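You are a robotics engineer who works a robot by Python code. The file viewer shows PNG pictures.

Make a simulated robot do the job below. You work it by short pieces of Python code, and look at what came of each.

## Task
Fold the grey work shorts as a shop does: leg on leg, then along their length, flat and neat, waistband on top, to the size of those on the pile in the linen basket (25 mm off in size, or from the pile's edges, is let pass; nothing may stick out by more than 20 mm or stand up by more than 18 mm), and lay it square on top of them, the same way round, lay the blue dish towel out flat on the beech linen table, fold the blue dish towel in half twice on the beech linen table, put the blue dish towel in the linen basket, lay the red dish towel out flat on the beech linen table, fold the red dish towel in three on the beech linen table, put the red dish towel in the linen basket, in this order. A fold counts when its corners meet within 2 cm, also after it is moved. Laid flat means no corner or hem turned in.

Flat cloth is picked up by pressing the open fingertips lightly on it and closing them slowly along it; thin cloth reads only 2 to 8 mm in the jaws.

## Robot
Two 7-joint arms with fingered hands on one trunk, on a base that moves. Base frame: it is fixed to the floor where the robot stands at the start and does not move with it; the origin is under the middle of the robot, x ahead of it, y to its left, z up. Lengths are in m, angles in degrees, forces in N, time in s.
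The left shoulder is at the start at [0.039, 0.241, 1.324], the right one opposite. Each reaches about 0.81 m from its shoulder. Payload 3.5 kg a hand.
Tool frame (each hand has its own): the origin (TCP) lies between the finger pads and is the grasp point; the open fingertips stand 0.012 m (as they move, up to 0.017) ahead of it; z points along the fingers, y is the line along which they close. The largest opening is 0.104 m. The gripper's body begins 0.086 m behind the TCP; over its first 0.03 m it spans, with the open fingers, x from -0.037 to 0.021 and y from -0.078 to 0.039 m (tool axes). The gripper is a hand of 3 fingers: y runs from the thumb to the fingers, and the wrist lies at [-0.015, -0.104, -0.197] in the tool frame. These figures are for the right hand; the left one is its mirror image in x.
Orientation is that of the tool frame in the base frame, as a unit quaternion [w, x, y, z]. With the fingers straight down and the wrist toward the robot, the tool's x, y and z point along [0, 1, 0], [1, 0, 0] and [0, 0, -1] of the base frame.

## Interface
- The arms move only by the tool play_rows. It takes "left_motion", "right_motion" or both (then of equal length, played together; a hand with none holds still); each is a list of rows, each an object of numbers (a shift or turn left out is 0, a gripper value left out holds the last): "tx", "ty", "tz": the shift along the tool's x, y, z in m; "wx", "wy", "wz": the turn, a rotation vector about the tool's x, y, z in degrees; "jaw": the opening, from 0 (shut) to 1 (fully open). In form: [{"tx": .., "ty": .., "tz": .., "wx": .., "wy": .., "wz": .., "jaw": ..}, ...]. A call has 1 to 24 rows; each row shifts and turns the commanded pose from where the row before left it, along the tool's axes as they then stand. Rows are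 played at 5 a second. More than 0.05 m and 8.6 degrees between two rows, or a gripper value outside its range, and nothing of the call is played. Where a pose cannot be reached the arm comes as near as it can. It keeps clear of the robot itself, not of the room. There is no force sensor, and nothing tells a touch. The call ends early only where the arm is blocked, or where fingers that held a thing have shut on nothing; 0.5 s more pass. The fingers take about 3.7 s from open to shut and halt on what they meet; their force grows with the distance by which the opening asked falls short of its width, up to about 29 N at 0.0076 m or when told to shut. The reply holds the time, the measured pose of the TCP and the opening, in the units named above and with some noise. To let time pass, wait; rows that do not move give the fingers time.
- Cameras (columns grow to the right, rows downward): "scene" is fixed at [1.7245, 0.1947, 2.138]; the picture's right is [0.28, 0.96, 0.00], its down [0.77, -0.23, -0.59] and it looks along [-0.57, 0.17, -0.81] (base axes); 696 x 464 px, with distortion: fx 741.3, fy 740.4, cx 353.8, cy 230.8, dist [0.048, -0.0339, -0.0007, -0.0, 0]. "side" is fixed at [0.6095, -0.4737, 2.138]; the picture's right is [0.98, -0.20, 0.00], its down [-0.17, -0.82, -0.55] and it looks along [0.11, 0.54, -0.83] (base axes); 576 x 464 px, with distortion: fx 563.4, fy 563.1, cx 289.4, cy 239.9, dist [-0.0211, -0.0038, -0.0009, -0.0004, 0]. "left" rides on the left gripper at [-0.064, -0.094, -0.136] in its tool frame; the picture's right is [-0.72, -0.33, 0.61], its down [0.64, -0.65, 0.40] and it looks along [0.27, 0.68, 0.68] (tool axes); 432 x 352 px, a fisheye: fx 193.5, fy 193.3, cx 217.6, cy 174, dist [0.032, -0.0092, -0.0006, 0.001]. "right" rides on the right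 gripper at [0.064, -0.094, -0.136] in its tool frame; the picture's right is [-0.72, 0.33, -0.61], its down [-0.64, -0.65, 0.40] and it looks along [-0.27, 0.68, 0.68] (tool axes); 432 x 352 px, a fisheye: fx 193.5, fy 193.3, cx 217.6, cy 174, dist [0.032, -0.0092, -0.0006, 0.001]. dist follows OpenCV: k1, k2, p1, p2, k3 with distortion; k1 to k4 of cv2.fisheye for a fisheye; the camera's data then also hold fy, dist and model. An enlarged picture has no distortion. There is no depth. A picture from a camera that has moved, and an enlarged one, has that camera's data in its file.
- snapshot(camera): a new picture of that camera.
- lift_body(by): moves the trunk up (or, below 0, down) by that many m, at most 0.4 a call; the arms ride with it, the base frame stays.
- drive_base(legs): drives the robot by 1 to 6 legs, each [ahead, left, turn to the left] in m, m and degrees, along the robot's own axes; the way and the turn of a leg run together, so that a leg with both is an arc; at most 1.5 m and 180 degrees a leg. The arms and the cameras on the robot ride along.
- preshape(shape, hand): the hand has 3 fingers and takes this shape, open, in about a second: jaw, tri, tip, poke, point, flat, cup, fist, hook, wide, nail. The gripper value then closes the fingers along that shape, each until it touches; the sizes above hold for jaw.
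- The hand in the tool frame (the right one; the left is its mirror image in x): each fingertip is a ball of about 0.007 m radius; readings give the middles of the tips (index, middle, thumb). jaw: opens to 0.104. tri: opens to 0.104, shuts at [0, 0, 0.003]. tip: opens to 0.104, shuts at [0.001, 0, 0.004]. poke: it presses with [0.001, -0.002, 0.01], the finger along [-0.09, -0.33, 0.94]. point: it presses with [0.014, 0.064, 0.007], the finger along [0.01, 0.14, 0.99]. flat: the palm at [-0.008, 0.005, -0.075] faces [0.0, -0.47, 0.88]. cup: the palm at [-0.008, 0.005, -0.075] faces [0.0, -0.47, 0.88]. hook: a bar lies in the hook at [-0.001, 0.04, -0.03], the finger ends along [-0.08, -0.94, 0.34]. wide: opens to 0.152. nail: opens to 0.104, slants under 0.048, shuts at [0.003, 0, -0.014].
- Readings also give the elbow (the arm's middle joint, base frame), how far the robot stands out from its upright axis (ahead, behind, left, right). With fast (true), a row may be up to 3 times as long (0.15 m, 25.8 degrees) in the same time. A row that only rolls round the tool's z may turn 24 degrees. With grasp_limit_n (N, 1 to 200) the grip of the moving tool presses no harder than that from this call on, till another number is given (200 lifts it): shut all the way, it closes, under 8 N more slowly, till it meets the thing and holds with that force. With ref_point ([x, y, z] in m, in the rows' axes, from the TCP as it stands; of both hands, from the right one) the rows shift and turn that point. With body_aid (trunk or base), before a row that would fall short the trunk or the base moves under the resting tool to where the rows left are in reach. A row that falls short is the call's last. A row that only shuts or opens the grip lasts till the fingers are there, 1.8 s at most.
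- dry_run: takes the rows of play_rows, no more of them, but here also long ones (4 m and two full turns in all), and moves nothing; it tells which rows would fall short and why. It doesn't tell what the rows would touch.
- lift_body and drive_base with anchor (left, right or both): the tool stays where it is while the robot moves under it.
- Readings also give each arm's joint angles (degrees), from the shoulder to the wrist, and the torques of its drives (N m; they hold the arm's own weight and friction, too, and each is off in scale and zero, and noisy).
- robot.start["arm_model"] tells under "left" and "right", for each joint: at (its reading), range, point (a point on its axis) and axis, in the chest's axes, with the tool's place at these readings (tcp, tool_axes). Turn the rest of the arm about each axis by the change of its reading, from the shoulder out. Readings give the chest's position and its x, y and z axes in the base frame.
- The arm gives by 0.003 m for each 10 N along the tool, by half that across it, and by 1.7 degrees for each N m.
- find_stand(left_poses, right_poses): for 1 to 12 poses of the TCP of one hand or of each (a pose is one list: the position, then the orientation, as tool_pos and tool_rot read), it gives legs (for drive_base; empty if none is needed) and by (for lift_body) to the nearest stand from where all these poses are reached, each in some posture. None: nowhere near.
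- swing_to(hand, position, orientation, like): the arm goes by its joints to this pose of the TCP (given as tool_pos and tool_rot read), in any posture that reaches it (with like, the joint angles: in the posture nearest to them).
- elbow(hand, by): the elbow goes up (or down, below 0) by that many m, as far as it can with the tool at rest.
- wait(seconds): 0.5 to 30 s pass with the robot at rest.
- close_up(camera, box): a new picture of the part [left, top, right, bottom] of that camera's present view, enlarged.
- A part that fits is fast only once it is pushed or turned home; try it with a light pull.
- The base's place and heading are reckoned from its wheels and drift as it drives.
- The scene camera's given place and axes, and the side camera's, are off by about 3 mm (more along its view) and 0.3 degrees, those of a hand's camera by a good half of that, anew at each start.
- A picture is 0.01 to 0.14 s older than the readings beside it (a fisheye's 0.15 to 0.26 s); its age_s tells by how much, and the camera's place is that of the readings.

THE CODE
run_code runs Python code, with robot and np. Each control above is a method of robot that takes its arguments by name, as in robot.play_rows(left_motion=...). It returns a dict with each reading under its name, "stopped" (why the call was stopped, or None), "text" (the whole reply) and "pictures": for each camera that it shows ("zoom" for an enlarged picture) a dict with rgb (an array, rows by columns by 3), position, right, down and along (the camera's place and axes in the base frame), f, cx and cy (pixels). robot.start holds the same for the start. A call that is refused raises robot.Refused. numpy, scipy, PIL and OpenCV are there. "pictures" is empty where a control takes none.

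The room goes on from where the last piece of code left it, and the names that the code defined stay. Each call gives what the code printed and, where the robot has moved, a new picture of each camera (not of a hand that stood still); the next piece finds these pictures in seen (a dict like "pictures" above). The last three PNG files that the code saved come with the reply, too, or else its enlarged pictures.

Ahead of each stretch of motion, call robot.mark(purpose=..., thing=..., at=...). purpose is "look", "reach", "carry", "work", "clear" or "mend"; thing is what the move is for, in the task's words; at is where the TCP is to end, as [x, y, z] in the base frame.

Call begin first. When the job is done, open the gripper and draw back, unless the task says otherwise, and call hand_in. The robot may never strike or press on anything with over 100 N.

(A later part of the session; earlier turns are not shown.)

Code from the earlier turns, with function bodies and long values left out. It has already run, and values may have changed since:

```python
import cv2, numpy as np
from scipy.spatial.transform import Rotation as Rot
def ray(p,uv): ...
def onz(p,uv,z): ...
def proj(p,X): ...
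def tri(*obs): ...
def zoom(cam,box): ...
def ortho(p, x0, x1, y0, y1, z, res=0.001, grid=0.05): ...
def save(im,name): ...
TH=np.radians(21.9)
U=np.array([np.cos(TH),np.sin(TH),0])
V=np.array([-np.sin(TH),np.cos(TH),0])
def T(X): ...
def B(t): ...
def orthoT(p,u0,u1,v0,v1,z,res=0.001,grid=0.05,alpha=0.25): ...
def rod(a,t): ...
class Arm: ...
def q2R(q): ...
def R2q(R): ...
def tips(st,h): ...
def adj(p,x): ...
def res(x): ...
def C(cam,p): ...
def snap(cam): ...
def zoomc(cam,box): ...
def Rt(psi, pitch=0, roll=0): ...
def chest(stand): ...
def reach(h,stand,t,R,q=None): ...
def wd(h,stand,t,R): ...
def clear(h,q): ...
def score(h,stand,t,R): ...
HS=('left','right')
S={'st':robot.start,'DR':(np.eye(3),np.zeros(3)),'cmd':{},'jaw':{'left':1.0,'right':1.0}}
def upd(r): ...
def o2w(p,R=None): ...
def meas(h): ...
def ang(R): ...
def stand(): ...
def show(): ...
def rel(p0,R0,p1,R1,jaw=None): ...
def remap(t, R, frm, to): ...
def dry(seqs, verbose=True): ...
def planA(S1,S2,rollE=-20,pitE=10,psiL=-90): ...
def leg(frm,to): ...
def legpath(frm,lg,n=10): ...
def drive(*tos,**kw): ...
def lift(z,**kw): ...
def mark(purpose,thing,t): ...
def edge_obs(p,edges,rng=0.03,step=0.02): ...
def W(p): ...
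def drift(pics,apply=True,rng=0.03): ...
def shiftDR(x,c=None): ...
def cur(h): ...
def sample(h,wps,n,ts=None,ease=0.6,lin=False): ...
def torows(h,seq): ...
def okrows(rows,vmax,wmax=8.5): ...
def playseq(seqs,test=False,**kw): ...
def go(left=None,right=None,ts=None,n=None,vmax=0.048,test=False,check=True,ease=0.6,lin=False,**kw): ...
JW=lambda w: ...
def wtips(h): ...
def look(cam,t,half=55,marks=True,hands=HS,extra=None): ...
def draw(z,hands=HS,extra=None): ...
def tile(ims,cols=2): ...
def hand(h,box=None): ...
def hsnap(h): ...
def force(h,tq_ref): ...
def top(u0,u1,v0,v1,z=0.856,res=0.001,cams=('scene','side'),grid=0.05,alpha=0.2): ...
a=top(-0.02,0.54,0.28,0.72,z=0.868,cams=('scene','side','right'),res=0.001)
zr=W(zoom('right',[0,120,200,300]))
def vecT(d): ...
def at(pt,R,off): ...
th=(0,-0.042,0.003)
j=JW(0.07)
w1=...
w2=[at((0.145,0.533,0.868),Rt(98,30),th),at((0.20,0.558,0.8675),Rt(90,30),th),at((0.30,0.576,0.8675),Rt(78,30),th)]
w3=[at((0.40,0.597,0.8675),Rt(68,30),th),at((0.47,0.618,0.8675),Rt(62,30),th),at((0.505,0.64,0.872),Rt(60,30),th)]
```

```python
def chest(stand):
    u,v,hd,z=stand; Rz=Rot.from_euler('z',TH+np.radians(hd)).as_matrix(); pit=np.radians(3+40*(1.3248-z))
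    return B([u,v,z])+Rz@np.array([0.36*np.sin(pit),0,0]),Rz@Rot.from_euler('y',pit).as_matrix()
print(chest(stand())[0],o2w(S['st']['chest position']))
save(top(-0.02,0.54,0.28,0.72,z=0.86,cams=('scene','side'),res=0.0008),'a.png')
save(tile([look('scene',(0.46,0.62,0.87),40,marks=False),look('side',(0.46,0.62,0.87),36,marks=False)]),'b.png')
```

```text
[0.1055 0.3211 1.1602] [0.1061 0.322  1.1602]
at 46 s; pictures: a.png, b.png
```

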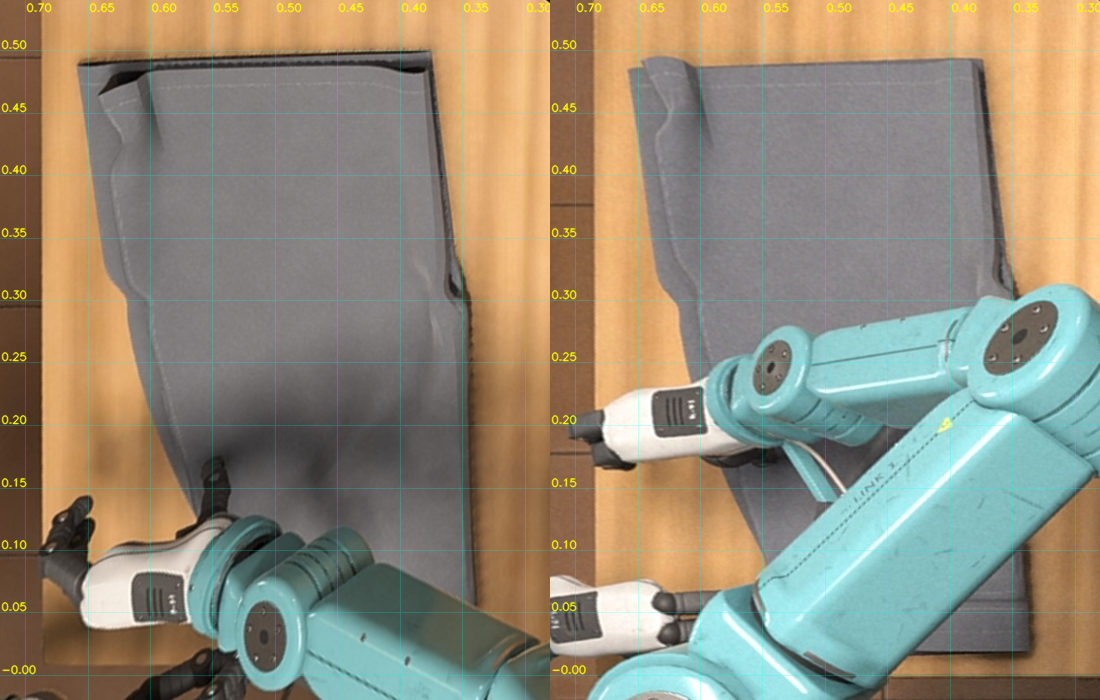

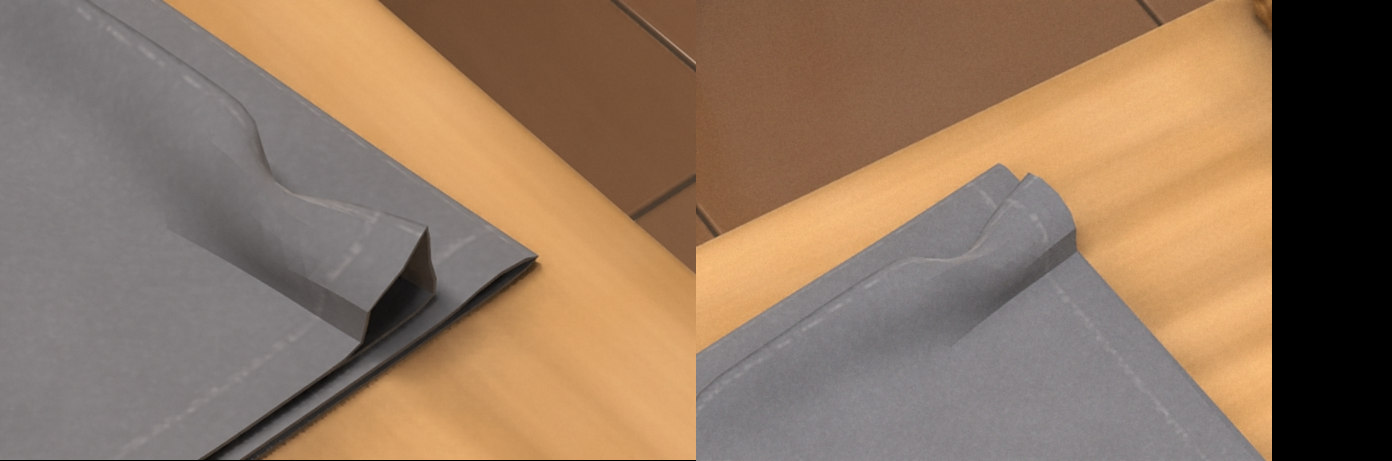

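```python
S['cmd']={}
wA=[((0.20,0.56,0.925),Rt(88,8),JW(0.05)),((0.36,0.585,0.915),Rt(70,0),JW(0.015)),((0.46,0.605,0.897),Rt(60,0),JW(0.005)),((0.464,0.625,0.878),Rt(60,0),JW(0.005)),((0.465,0.632,0.866),Rt(60,0),JW(0.005))]
ok=go(right=wA,ts=[4,9,13,16,19],n=19,ease=0,test=True)
q=np.radians(S['st']['right_joint angles'])
for t,R,j in sample('right',wA,19,[4,9,13,16,19],0):
    q,e=reach('right',stand(),t,R,q); print(np.degrees(q).round(0),round(e,4))
```

```text
dry: 19 rows right hand would fall short: row 1, 2, 3, 4 (row 1: the arm can't take that pose from this posture; short by 0.014 m and 5.0 degrees; another posture of the arm reaches the last pose; with body_aid the robot looks for a place from which the rows are in reach)
right fingertips at the last pose, as now bent (base frame): [[0.723, 0.705, 0.863], [0.74, 0.702, 0.863], [0.714, 0.62, 0.864]]
[ 58.  94. -79. 138.  82.  -7. -14.] 0.0002
[ 62.  95. -76. 139.  77. -17.  -4.] 0.0001
[ 64.  93. -72. 139.  78. -27.   0.] 0.0001
[ 67.  90. -69. 137.  79. -36.   3.] 0.0
[ 67.  89. -69. 134.  78. -40.   6.] 0.0
[ 68.  86. -68. 128.  79. -43.   6.] 0.0
[ 70.  82. -67. 121.  80. -46.   5.] 0.0
[ 71.  77. -66. 112.  81. -50.   3.] 0.0
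[ 73.  73. -66. 105.  80. -53.   3.] 0.0
[ 74.  69. -66.  97.  81. -54.   0.] 0.0
[ 75.  66. -66.  88.  82. -54.  -3.] 0.0
[ 76.  62. -66.  81.  81. -54.  -5.] 0.0
[ 76.  60. -66.  78.  80. -54.  -3.] 0.0
[ 76.  58. -66.  76.  79. -53.  -3.] 0.0002
[ 76.  57. -67.  74.  79. -52.  -4.] 0.0002
[ 76.  55. -67.  73.  79. -52.  -4.] 0.0001
[ 75.  55. -67.  72.  78. -51.  -4.] 0.0001
[ 75.  54. -67.  71.  78. -51.  -4.] 0.0001
[ 75.  54. -67.  71.  78. -50.  -4.] 0.0
at 46 s; pictures: scene, side
```

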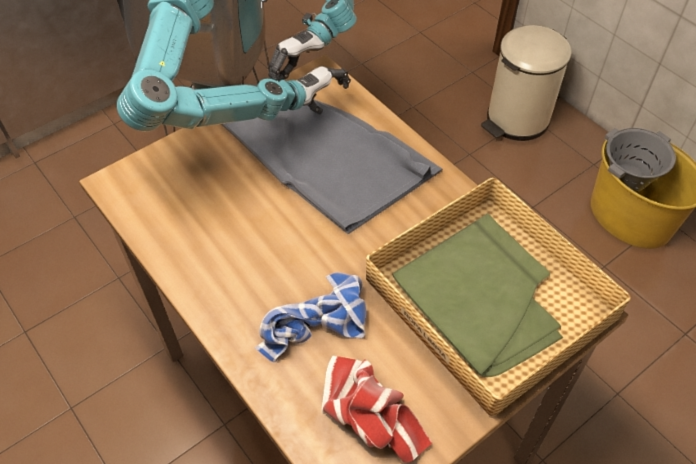

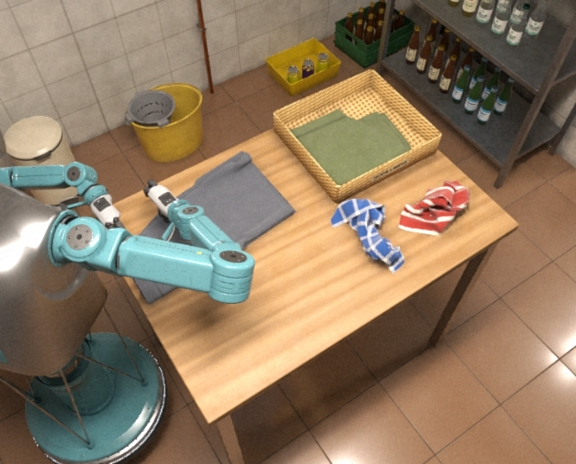

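```python
tail=wA[1:]
for nm,first in {'a':((0.165,0.555,0.915),Rt(98,12)),'b':((0.17,0.56,0.93),Rt(105,15)),'c':((0.17,0.57,0.92),Rt(95,5,10)),'d':((0.17,0.57,0.92),Rt(95,10,-12)),'e':((0.19,0.58,0.93),Rt(105,10,0)),'f':((0.18,0.58,0.93),Rt(94,20,15))}.items():
    print(nm,end=' '); go(right=[(*first,JW(0.06))]+tail,ts=[4,11,15,18,21],n=21,ease=0,test=True)
```

```text
a dry: 21 rows right hand would fall short: row 1, 2 (row 1: the arm can't take that pose from this posture; short by 0.012 m and 4.0 degrees; another posture of the arm reaches the last pose; with body_aid the robot looks for a place from which the rows are in reach)
right fingertips at the last pose, as now bent (base frame): [[0.723, 0.705, 0.863], [0.74, 0.702, 0.863], [0.715, 0.62, 0.864]]
b dry: 21 rows right hand would fall short: row 1 (row 1: the arm can't take that pose from this posture; short by 0.014 m and 4.0 degrees; another posture of the arm reaches the last pose; with body_aid the robot looks for a place from which the rows are in reach)
right fingertips at the last pose, as now bent (base frame): [[0.723, 0.705, 0.863], [0.74, 0.702, 0.863], [0.714, 0.62, 0.864]]
c dry: 21 rows right hand would fall short: row 1, 2, 3 (row 1: the arm can't take that pose from this posture; short by 0.01 m and 6.0 degrees; another posture of the arm reaches the last pose; with body_aid the robot looks for a place from which the rows are in reach)
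right fingertips at the last pose, as now bent (base frame): [[0.723, 0.705, 0.863], [0.74, 0.702, 0.863], [0.714, 0.621, 0.864]]
d dry: 21 rows right hand would fall short: row 1, 2, 3, 4 (row 1: the arm can't take that pose from this posture; short by 0.01 m and 5.0 degrees; another posture of the arm reaches the last pose; with body_aid the robot looks for a place from which the rows are in reach)
right fingertips at the last pose, as now bent (base frame): [[0.723, 0.705, 0.863], [0.74, 0.702, 0.863], [0.714, 0.621, 0.864]]
e dry: 21 rows right hand would fall short: row 1, 2 (row 1: the arm can't take that pose from this posture; short by 0.012 m and 5.0 degrees; another posture of the arm reaches the last pose; with body_aid the robot looks for a place from which the rows are in reach)
right fingertips at the last pose, as now bent (base frame): [[0.723, 0.705, 0.863], [0.74, 0.702, 0.863], [0.714, 0.62, 0.864]]
f dry: 21 rows ok
at 46 s; pictures: scene, side
```

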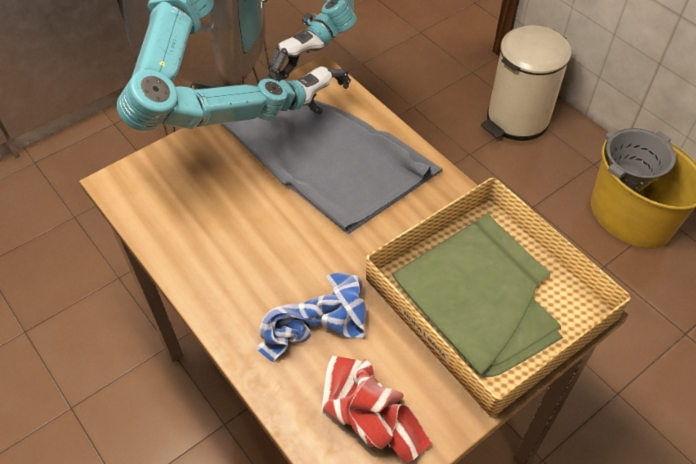

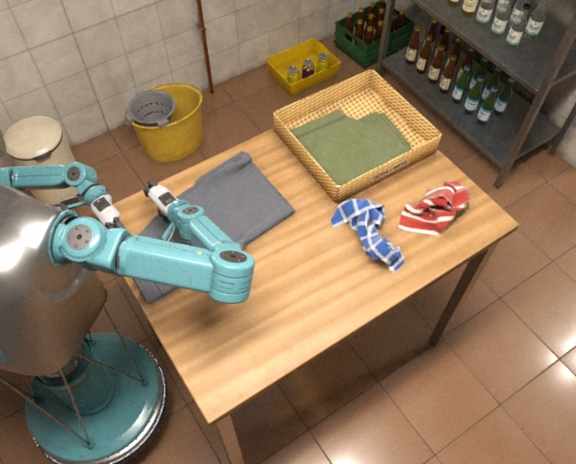

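```python
mark('mend','grey work shorts',(0.465,0.632,0.866))
go(right=[((0.18,0.58,0.93),Rt(94,20,15),JW(0.06))]+tail,ts=[4,11,15,18,21],n=21,ease=0)
show()
save(tile([look('scene',(0.46,0.62,0.87),50),look('side',(0.46,0.62,0.87),45)]),'b.png')
```

```text
dry: 21 rows ok
t 50.4 stand [-0.2611  0.4855 42.1367  1.1603]
  left [0.04   0.5164 0.8856] [-81.9  37.8   0.2] w 0.0062 elbow [-0.2049  0.8764  0.952 ] q [55.9, 7.5, -76.8, 96.9, 108.0, -49.4, -63.4]
  right [0.4652 0.6321 0.8672] [59.9  0.2 -0.2] w 0.0055 elbow [0.2596 0.32   1.137 ] q [95.6, 55.2, -102.4, 71.5, 94.1, -37.2, -2.4]
at 50 s; pictures: scene, right, side, b.png
```

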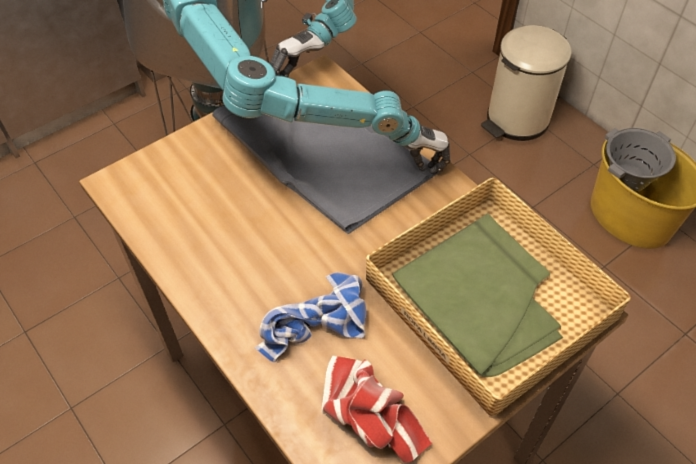

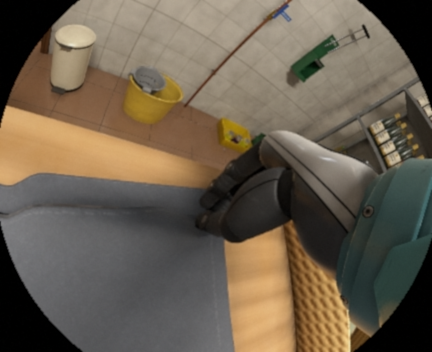

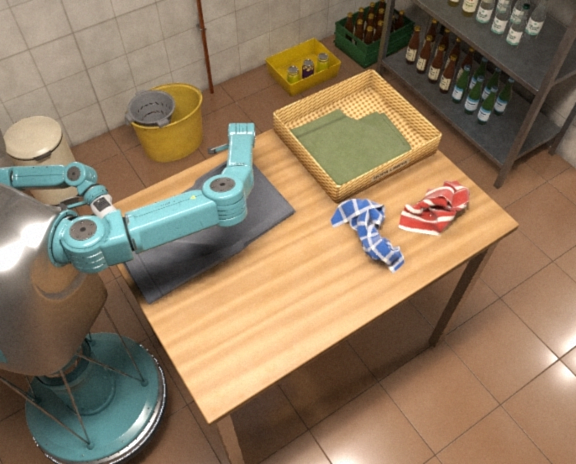

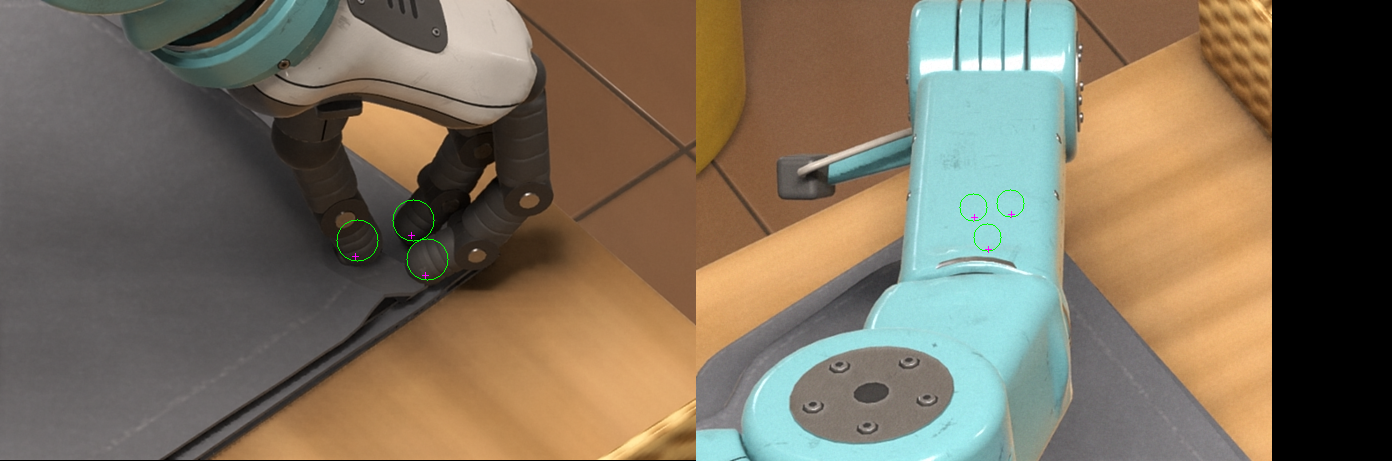

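```python
Sn=stand(); S4=(-0.27,0.485,0,Sn[3])
preL=remap((0.29,0.585,0.95),Rt(-6),S4,Sn); preR=remap((0.29,0.385,0.95),Rt(6),S4,Sn); print(preL[0],preR[0])
mark('clear','grey work shorts',preR[0])
wl=[((0.040,0.519,0.880),None,JW(0.008)),((0.040,0.521,0.880),None,JW(0.024)),((0.04,0.57,0.91),Rt(-78,32),JW(0.035)),((0.06,0.72,0.95),Rt(-30,12),JW(0.05)),(*preL,JW(0.05))]
wr=[((0.465,0.632,0.88),None,JW(0.005)),((0.46,0.634,0.905),None,JW(0.01)),((0.43,0.65,0.94),Rt(58),JW(0.025)),((0.33,0.71,0.95),Rt(53),JW(0.05)),(*preR,JW(0.05))]
go(left=wl,right=wr,ts=[1,4,7,15,24],n=24,ease=0)
show()
save(top(-0.02,0.54,0.28,0.72,z=0.86,cams=('scene','side'),res=0.0008),'a.png')
```

```text
[0.0871 0.9353 0.95  ] [0.2212 0.787  0.95  ]
dry: 24 rows ok
t 55.7 stand [-0.2611  0.4855 42.1367  1.1604]
  left [0.0884 0.9351 0.9495] [35.9 -0.4  0. ] w 0.0488 elbow [-0.2569  0.9949  1.093 ] q [84.1, 31.4, -72.4, 105.7, 46.7, -85.6, 62.5]
  right [0.2221 0.7871 0.9501] [48.   0.2 -0.4] w 0.0491 elbow [0.2512 0.4383 1.193 ] q [108.7, 32.4, -103.2, 106.3, 58.2, -68.4, 77.2]
at 56 s; pictures: scene, right, left, side, a.png
```

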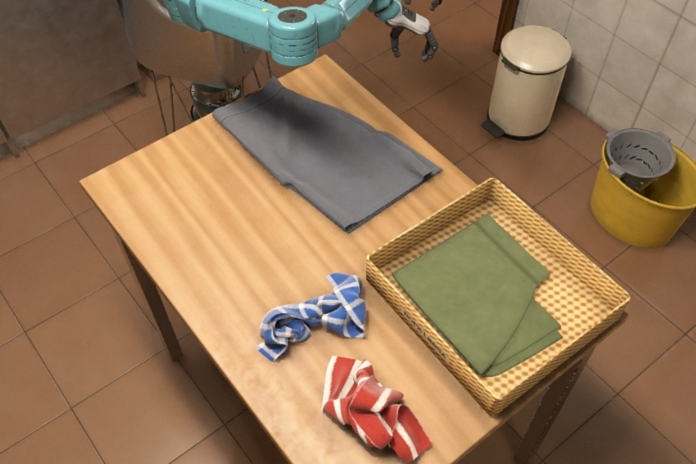

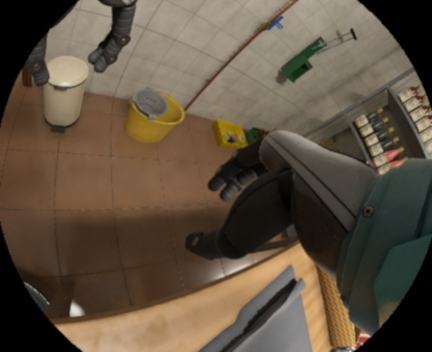

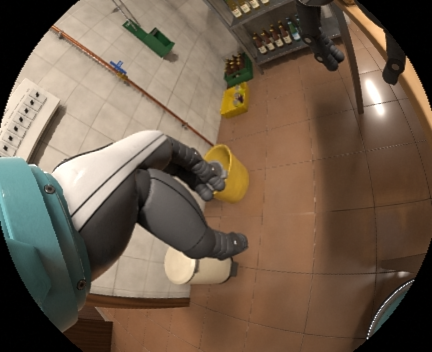

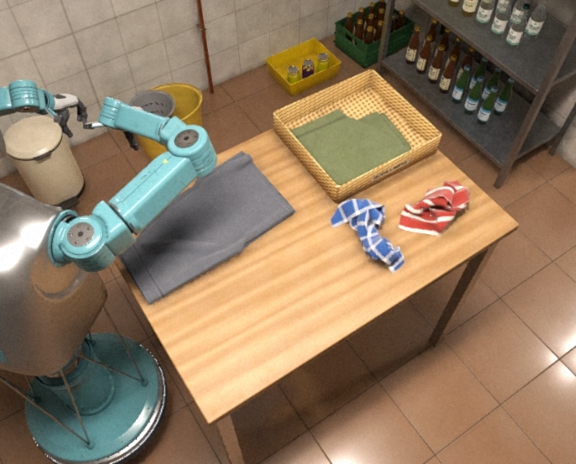

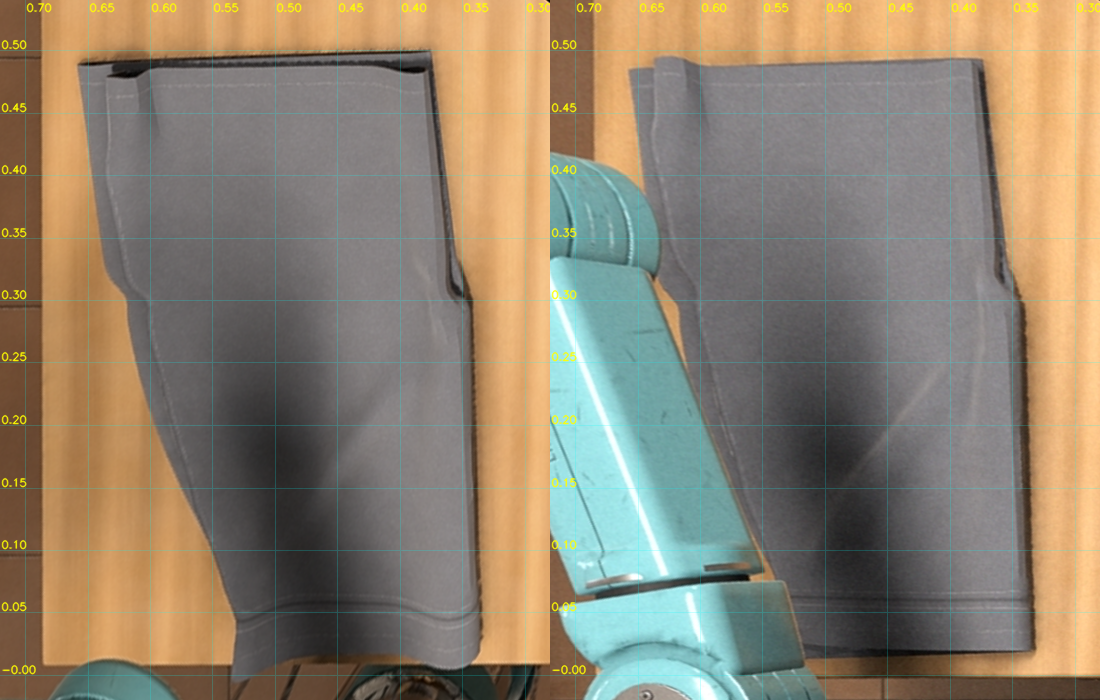

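```python
a=look('scene',(0.04,0.44,0.87),58,marks=False); za=S['zscene']; b=look('side',(0.04,0.42,0.87),48,marks=False); zb=S['zside']; c=look('scene',(0.46,0.60,0.87),45,marks=False)
d=zoom('right',[190,260,320,352])['rgb']
save(tile([a,b,c,d]),'a.png')
```

```text
at 56 s; pictures: a.png
```

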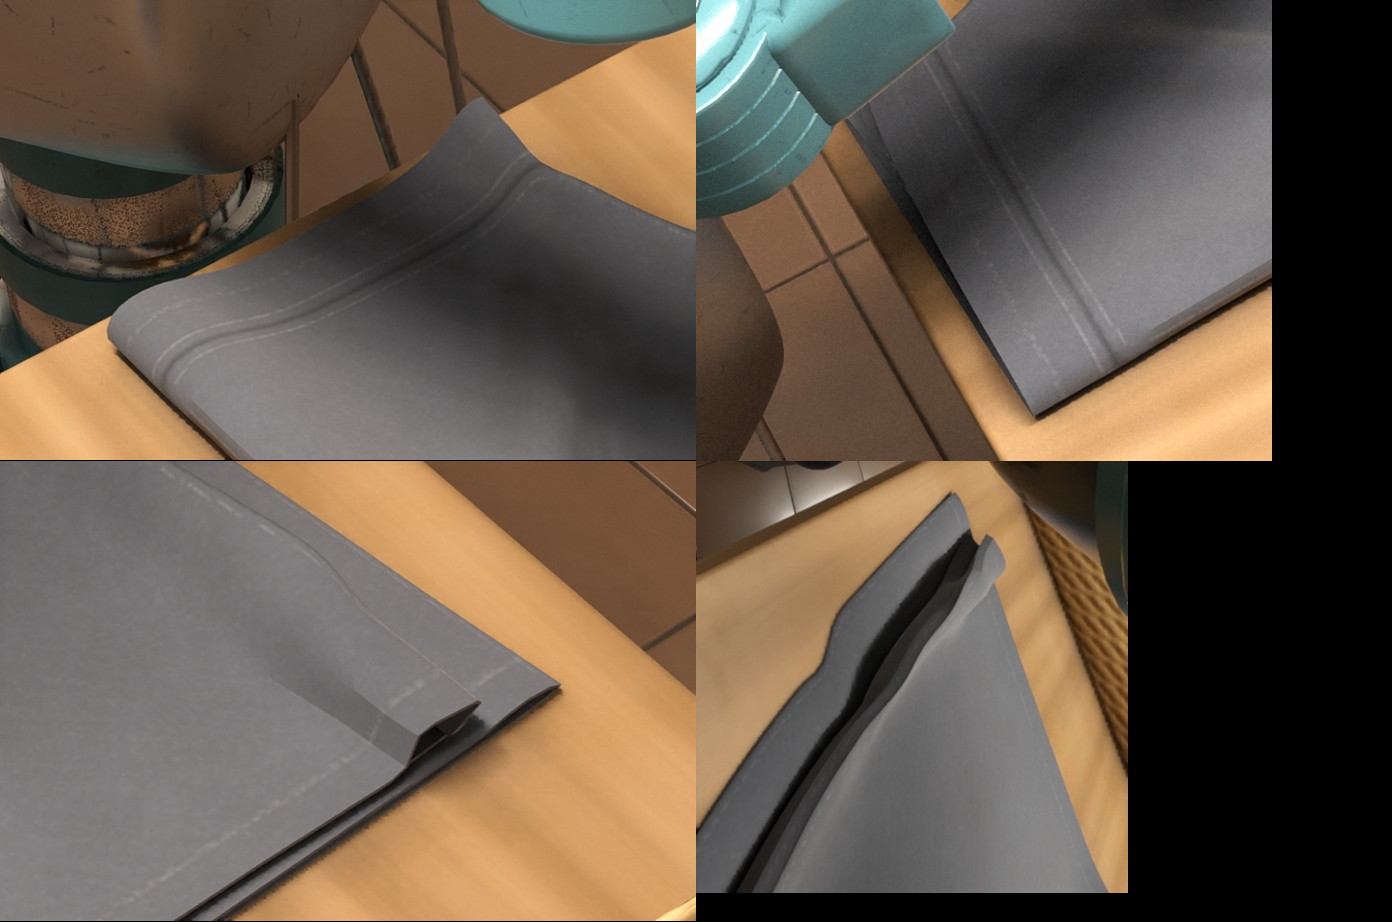

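```python
mark('reach','grey work shorts',(0.291,0.385,0.865))
r=drive((-0.27,0.485,-1)); show()
pl,pr=hsnap('left'),hsnap('right')
x=drift([pl,pr]); show()
save(tile([look('scene',(0.29,0.485,0.93),85),look('side',(0.29,0.485,0.93),75)]),'a.png')
```

```text
t 58.3 stand [-0.2696  0.4844 -0.2633  1.1604]
  left [0.2911 0.5827 0.9496] [-6.6 -0.2  0.1] w 0.0488 elbow [0.0755 0.8588 1.093 ] q [84.1, 31.5, -72.4, 105.8, 46.6, -85.5, 62.4]
  right [0.2902 0.3827 0.9502] [ 5.6  0.2 -0.4] w 0.0491 elbow [0.0764 0.1054 1.193 ] q [108.7, 32.5, -103.2, 106.4, 58.2, -68.3, 77.1]
drift [ 0.     -0.0057] -0.04627281755098775 n 24 inl [(0.0, 0), (0.9955, 0), (-0.003, 1), (0.6935, 6)]
t 58.3 stand [-0.2696  0.4787 -0.3096  1.1604]
  left [0.2912 0.5765 0.9496] [-6.6 -0.2  0.1] w 0.0488 elbow [0.0758 0.8527 1.093 ] q [84.1, 31.5, -72.4, 105.8, 46.6, -85.5, 62.4]
  right [0.2901 0.3765 0.9502] [ 5.6  0.2 -0.4] w 0.0491 elbow [0.0761 0.0993 1.193 ] q [108.7, 32.5, -103.2, 106.4, 58.2, -68.3, 77.1]
at 58 s; pictures: scene, right, left, side, a.png
```

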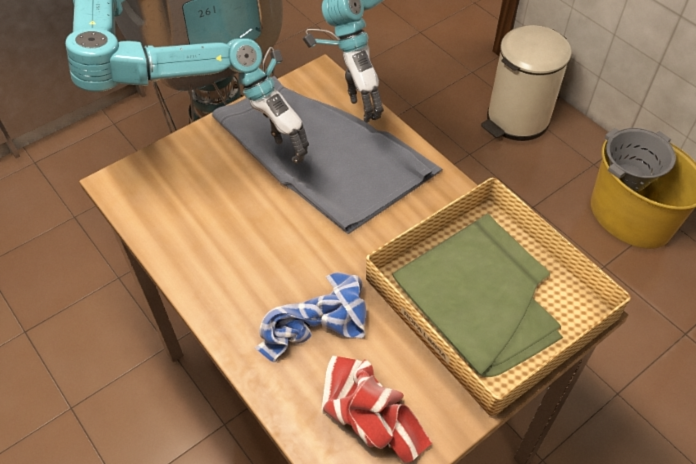

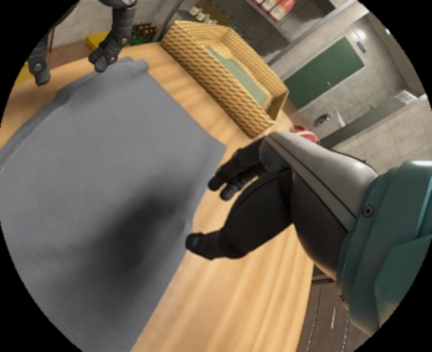

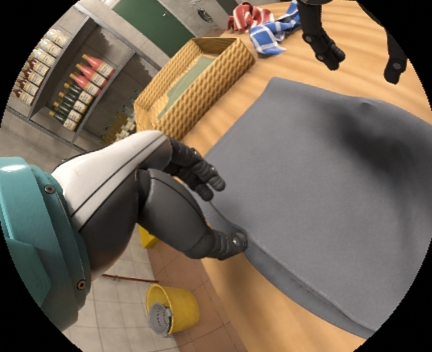

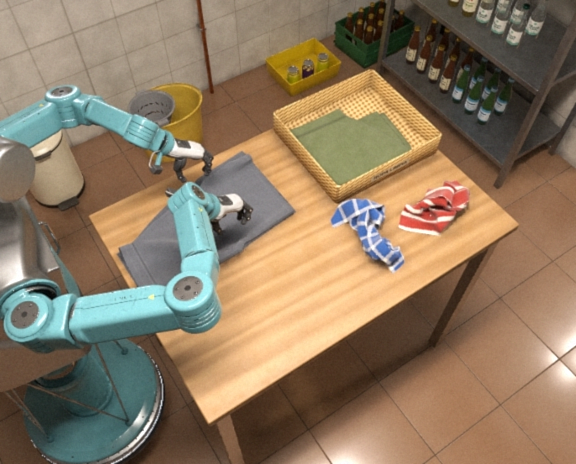

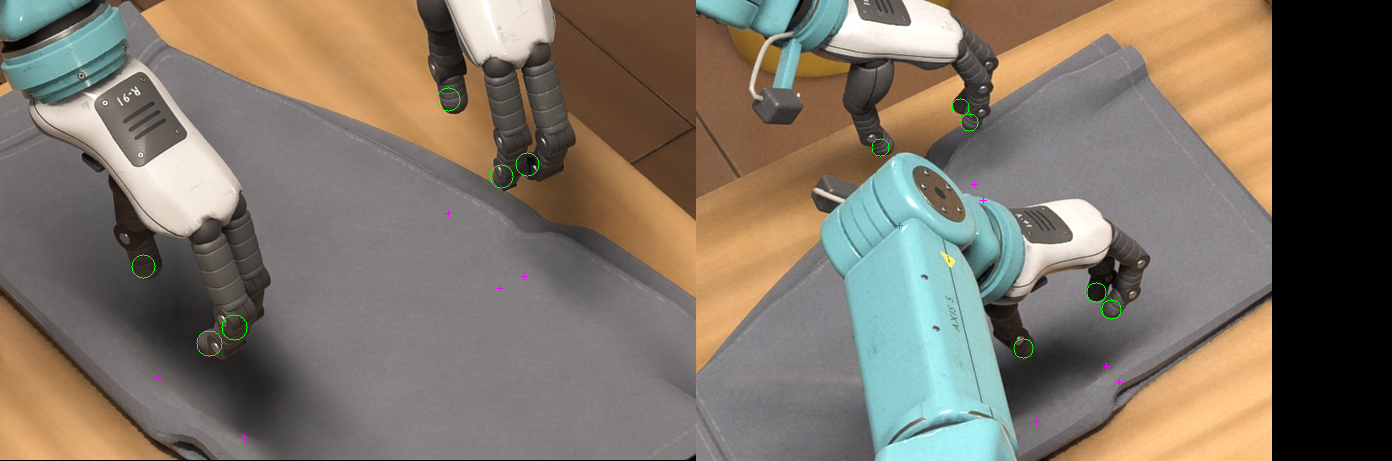

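```python
go(left=[((0.286,0.578,0.885),Rt(-5,1.3)),((0.286,0.578,0.8625),Rt(-5,1.3))],right=[((0.291,0.383,0.885),Rt(6,1.3)),((0.291,0.383,0.862),Rt(6,1.3))],ts=[0.5,1],n=8)
show(); print(S['st']['left_fingertips'],S['st']['right_fingertips'])
save(tile([look('scene',(0.29,0.485,0.87),85),look('side',(0.29,0.485,0.87),75)]),'a.png')
```

```text
dry: 8 rows ok
t 60.2 stand [-0.2696  0.4787 -0.3096  1.1601]
  left [0.2863 0.577  0.8655] [-5.1  1.3 -0.3] w 0.0495 elbow [0.0598 0.8555 1.047 ] q [74.3, 32.1, -76.8, 105.2, 34.4, -78.4, 67.2]
  right [0.2912 0.383  0.8654] [6.1 1.3 0.3] w 0.0495 elbow [0.0831 0.1095 1.145 ] q [99.0, 30.2, -107.7, 103.4, 45.0, -62.5, 83.6]
[[-0.0065, 0.0322, 0.0036], [0.0104, 0.0319, 0.0042], [-0.0007, -0.0334, 0.0026]] [[0.0063, 0.0327, 0.0043], [-0.0109, 0.0319, 0.0047], [-0.0009, -0.0327, 0.0029]]
at 60 s; pictures: scene, right, left, side, a.png
```

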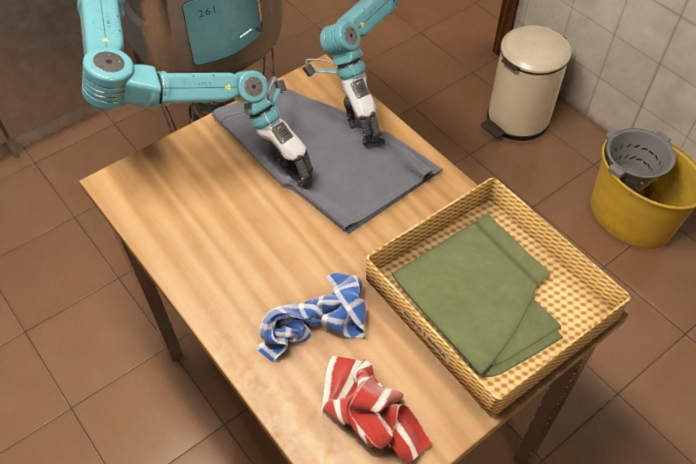

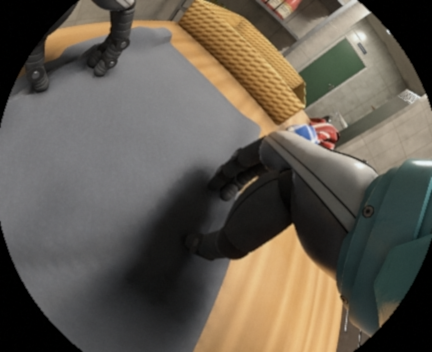

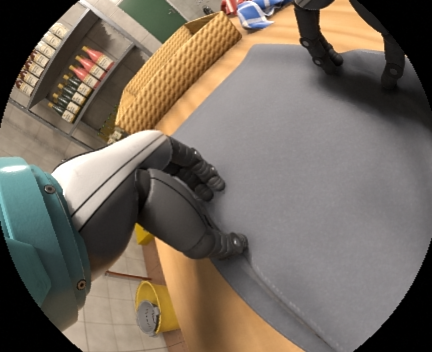

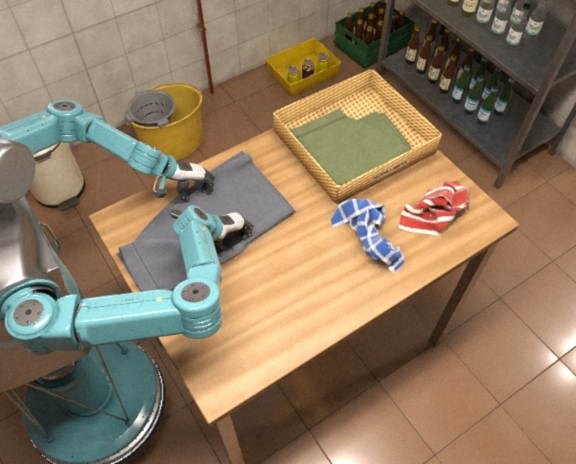

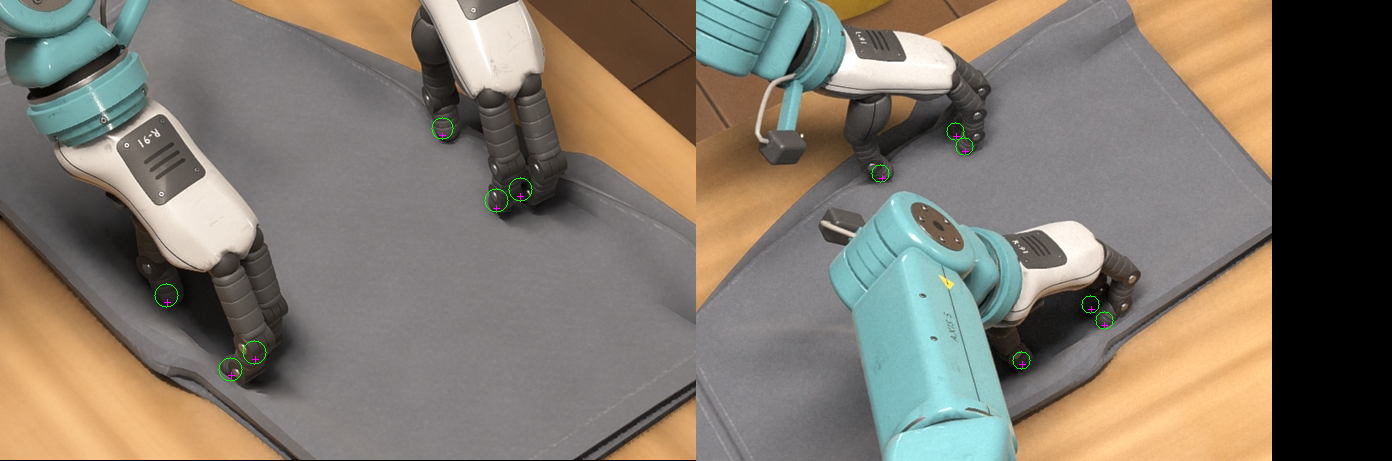

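```python
mark('work','grey work shorts',(0.291,0.383,0.863))
go(left=[((0.286,0.578,0.863),None,0.0),((0.286,0.578,0.863),None,0.0)],right=[((0.291,0.383,0.8625),None,0.0),((0.291,0.383,0.8625),None,0.0)],ts=[12,14],n=14,ease=0,check=False,grasp_limit_n=18)
show(); print(S['st']['left_fingertips'],S['st']['right_fingertips'])
save(tile([look('scene',(0.29,0.485,0.87),95,marks=False),look('side',(0.29,0.485,0.87),85,marks=False),look('side',(0.29,0.36,0.87),36,marks=False),look('scene',(0.29,0.60,0.87),45,marks=False)]),'a.png')
```

```text
t 64.3 stand [-0.2695  0.4787 -0.3096  1.16  ]
  left [0.2863 0.5773 0.8644] [-5.1  1.3 -0.3] w 0.0121 elbow [0.0598 0.8555 1.047 ] q [74.3, 32.1, -76.8, 105.3, 34.3, -78.3, 67.3]
  right [0.2912 0.383  0.8649] [6.2 1.5 0.2] w 0.0105 elbow [0.0831 0.1095 1.145 ] q [98.9, 30.3, -107.7, 103.5, 44.7, -62.6, 83.7]
[[-0.0057, 0.0111, 0.0034], [0.0106, 0.0119, 0.0031], [-0.0023, -0.0041, 0.0001]] [[0.0066, 0.0099, 0.003], [-0.0109, 0.0123, 0.0032], [0.0016, -0.0054, 0.0001]]
at 64 s; pictures: scene, right, left, side, a.png
```

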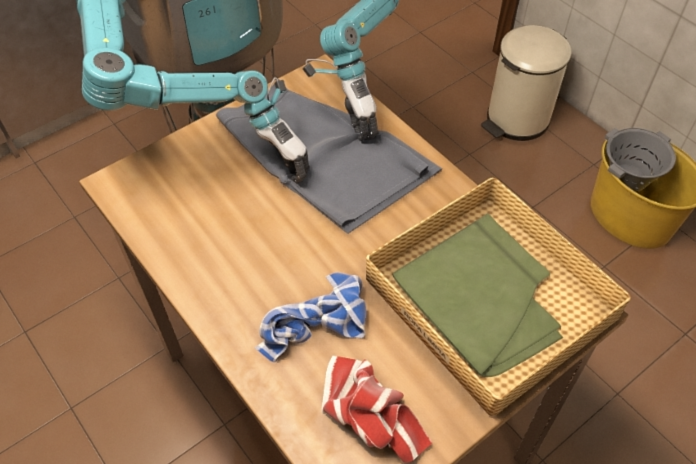

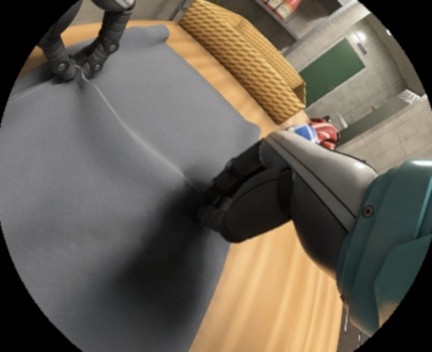

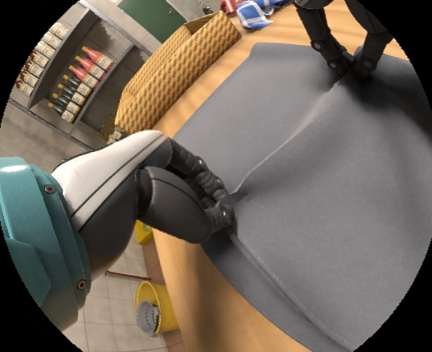

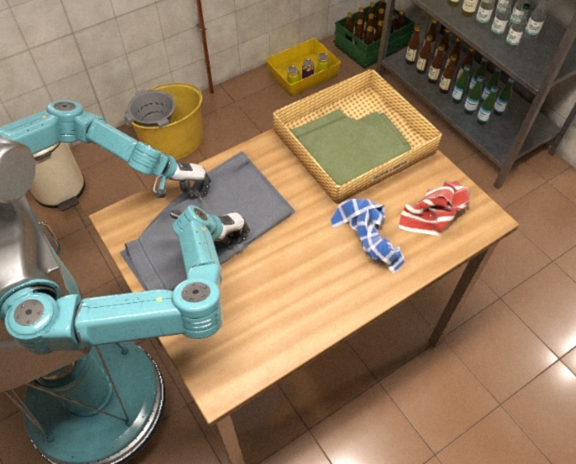

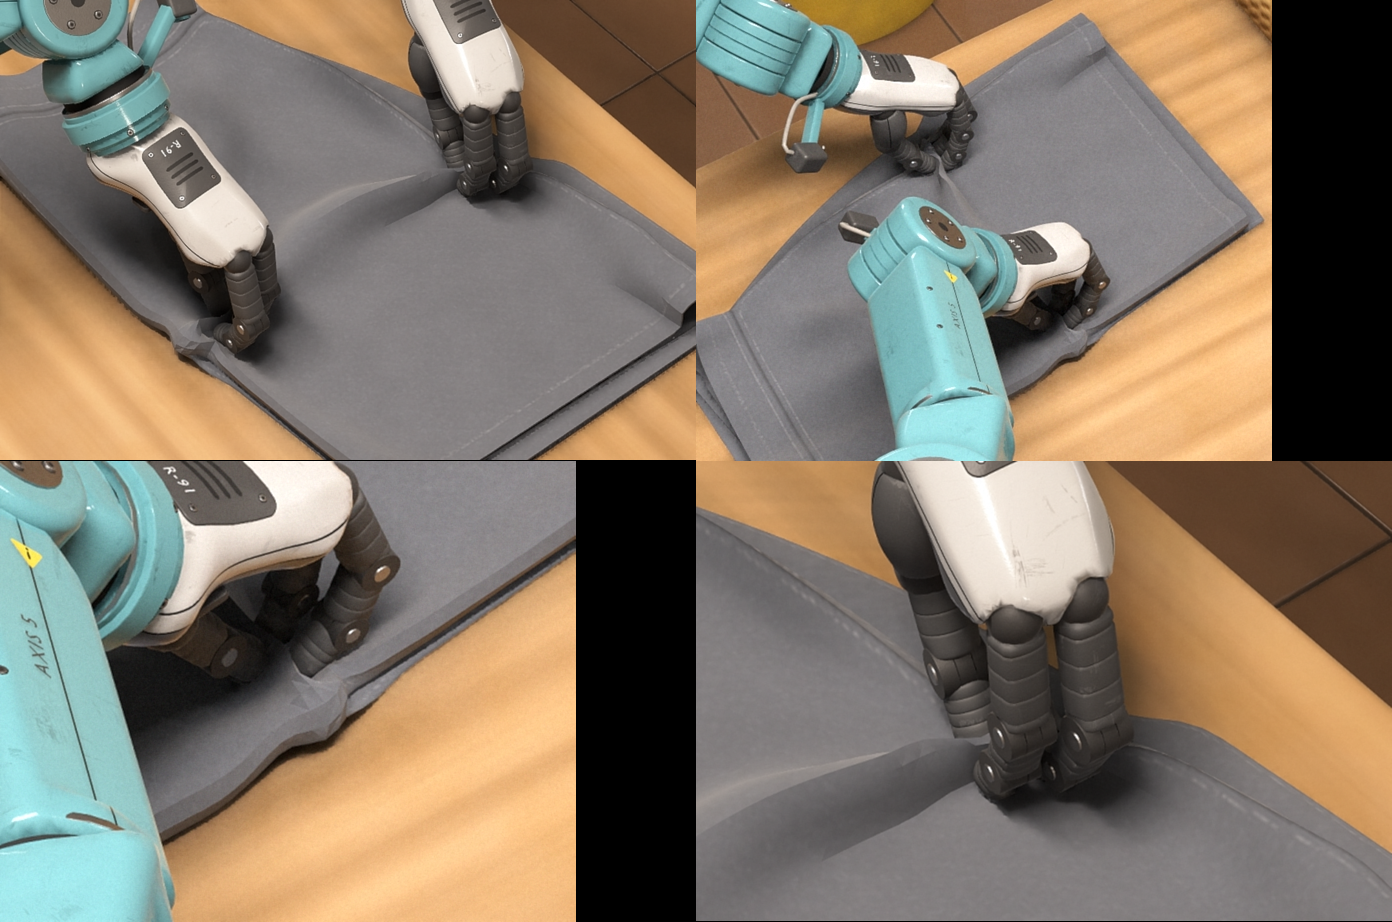

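```python
mark('mend','grey work shorts',(0.291,0.383,0.89))
j=JW(0.053)
go(left=[((0.286,0.578,0.8635),None,j),((0.286,0.578,0.8635),None,j),((0.28,0.58,0.90),None,j)],right=[((0.291,0.383,0.863),None,j),((0.291,0.383,0.863),None,j),((0.285,0.38,0.90),None,j)],ts=[11,13,16],n=16,ease=0,check=False)
show()
save(top(-0.02,0.54,0.28,0.72,z=0.86,cams=('scene','side'),res=0.0008),'a.png')
save(np.hstack([orthoT(W(hsnap(h)),-0.02,0.54,0.28,0.72,0.858,res=0.0008) for h in HS]),'b.png')
```

```text
t 71.3 stand [-0.2696  0.4787 -0.3096  1.1598]
  left [0.2798 0.5794 0.9001] [-5.1  1.2 -0.2] w 0.0472 elbow [0.0637 0.8604 1.065 ] q [78.0, 33.3, -75.3, 109.0, 38.6, -82.5, 67.4]
  right [0.2848 0.3799 0.9002] [6.1 1.3 0.3] w 0.0476 elbow [0.0796 0.1002 1.163 ] q [102.6, 32.3, -105.4, 107.3, 49.1, -65.8, 81.9]
at 71 s; pictures: scene, right, left, side, a.png, b.png
```

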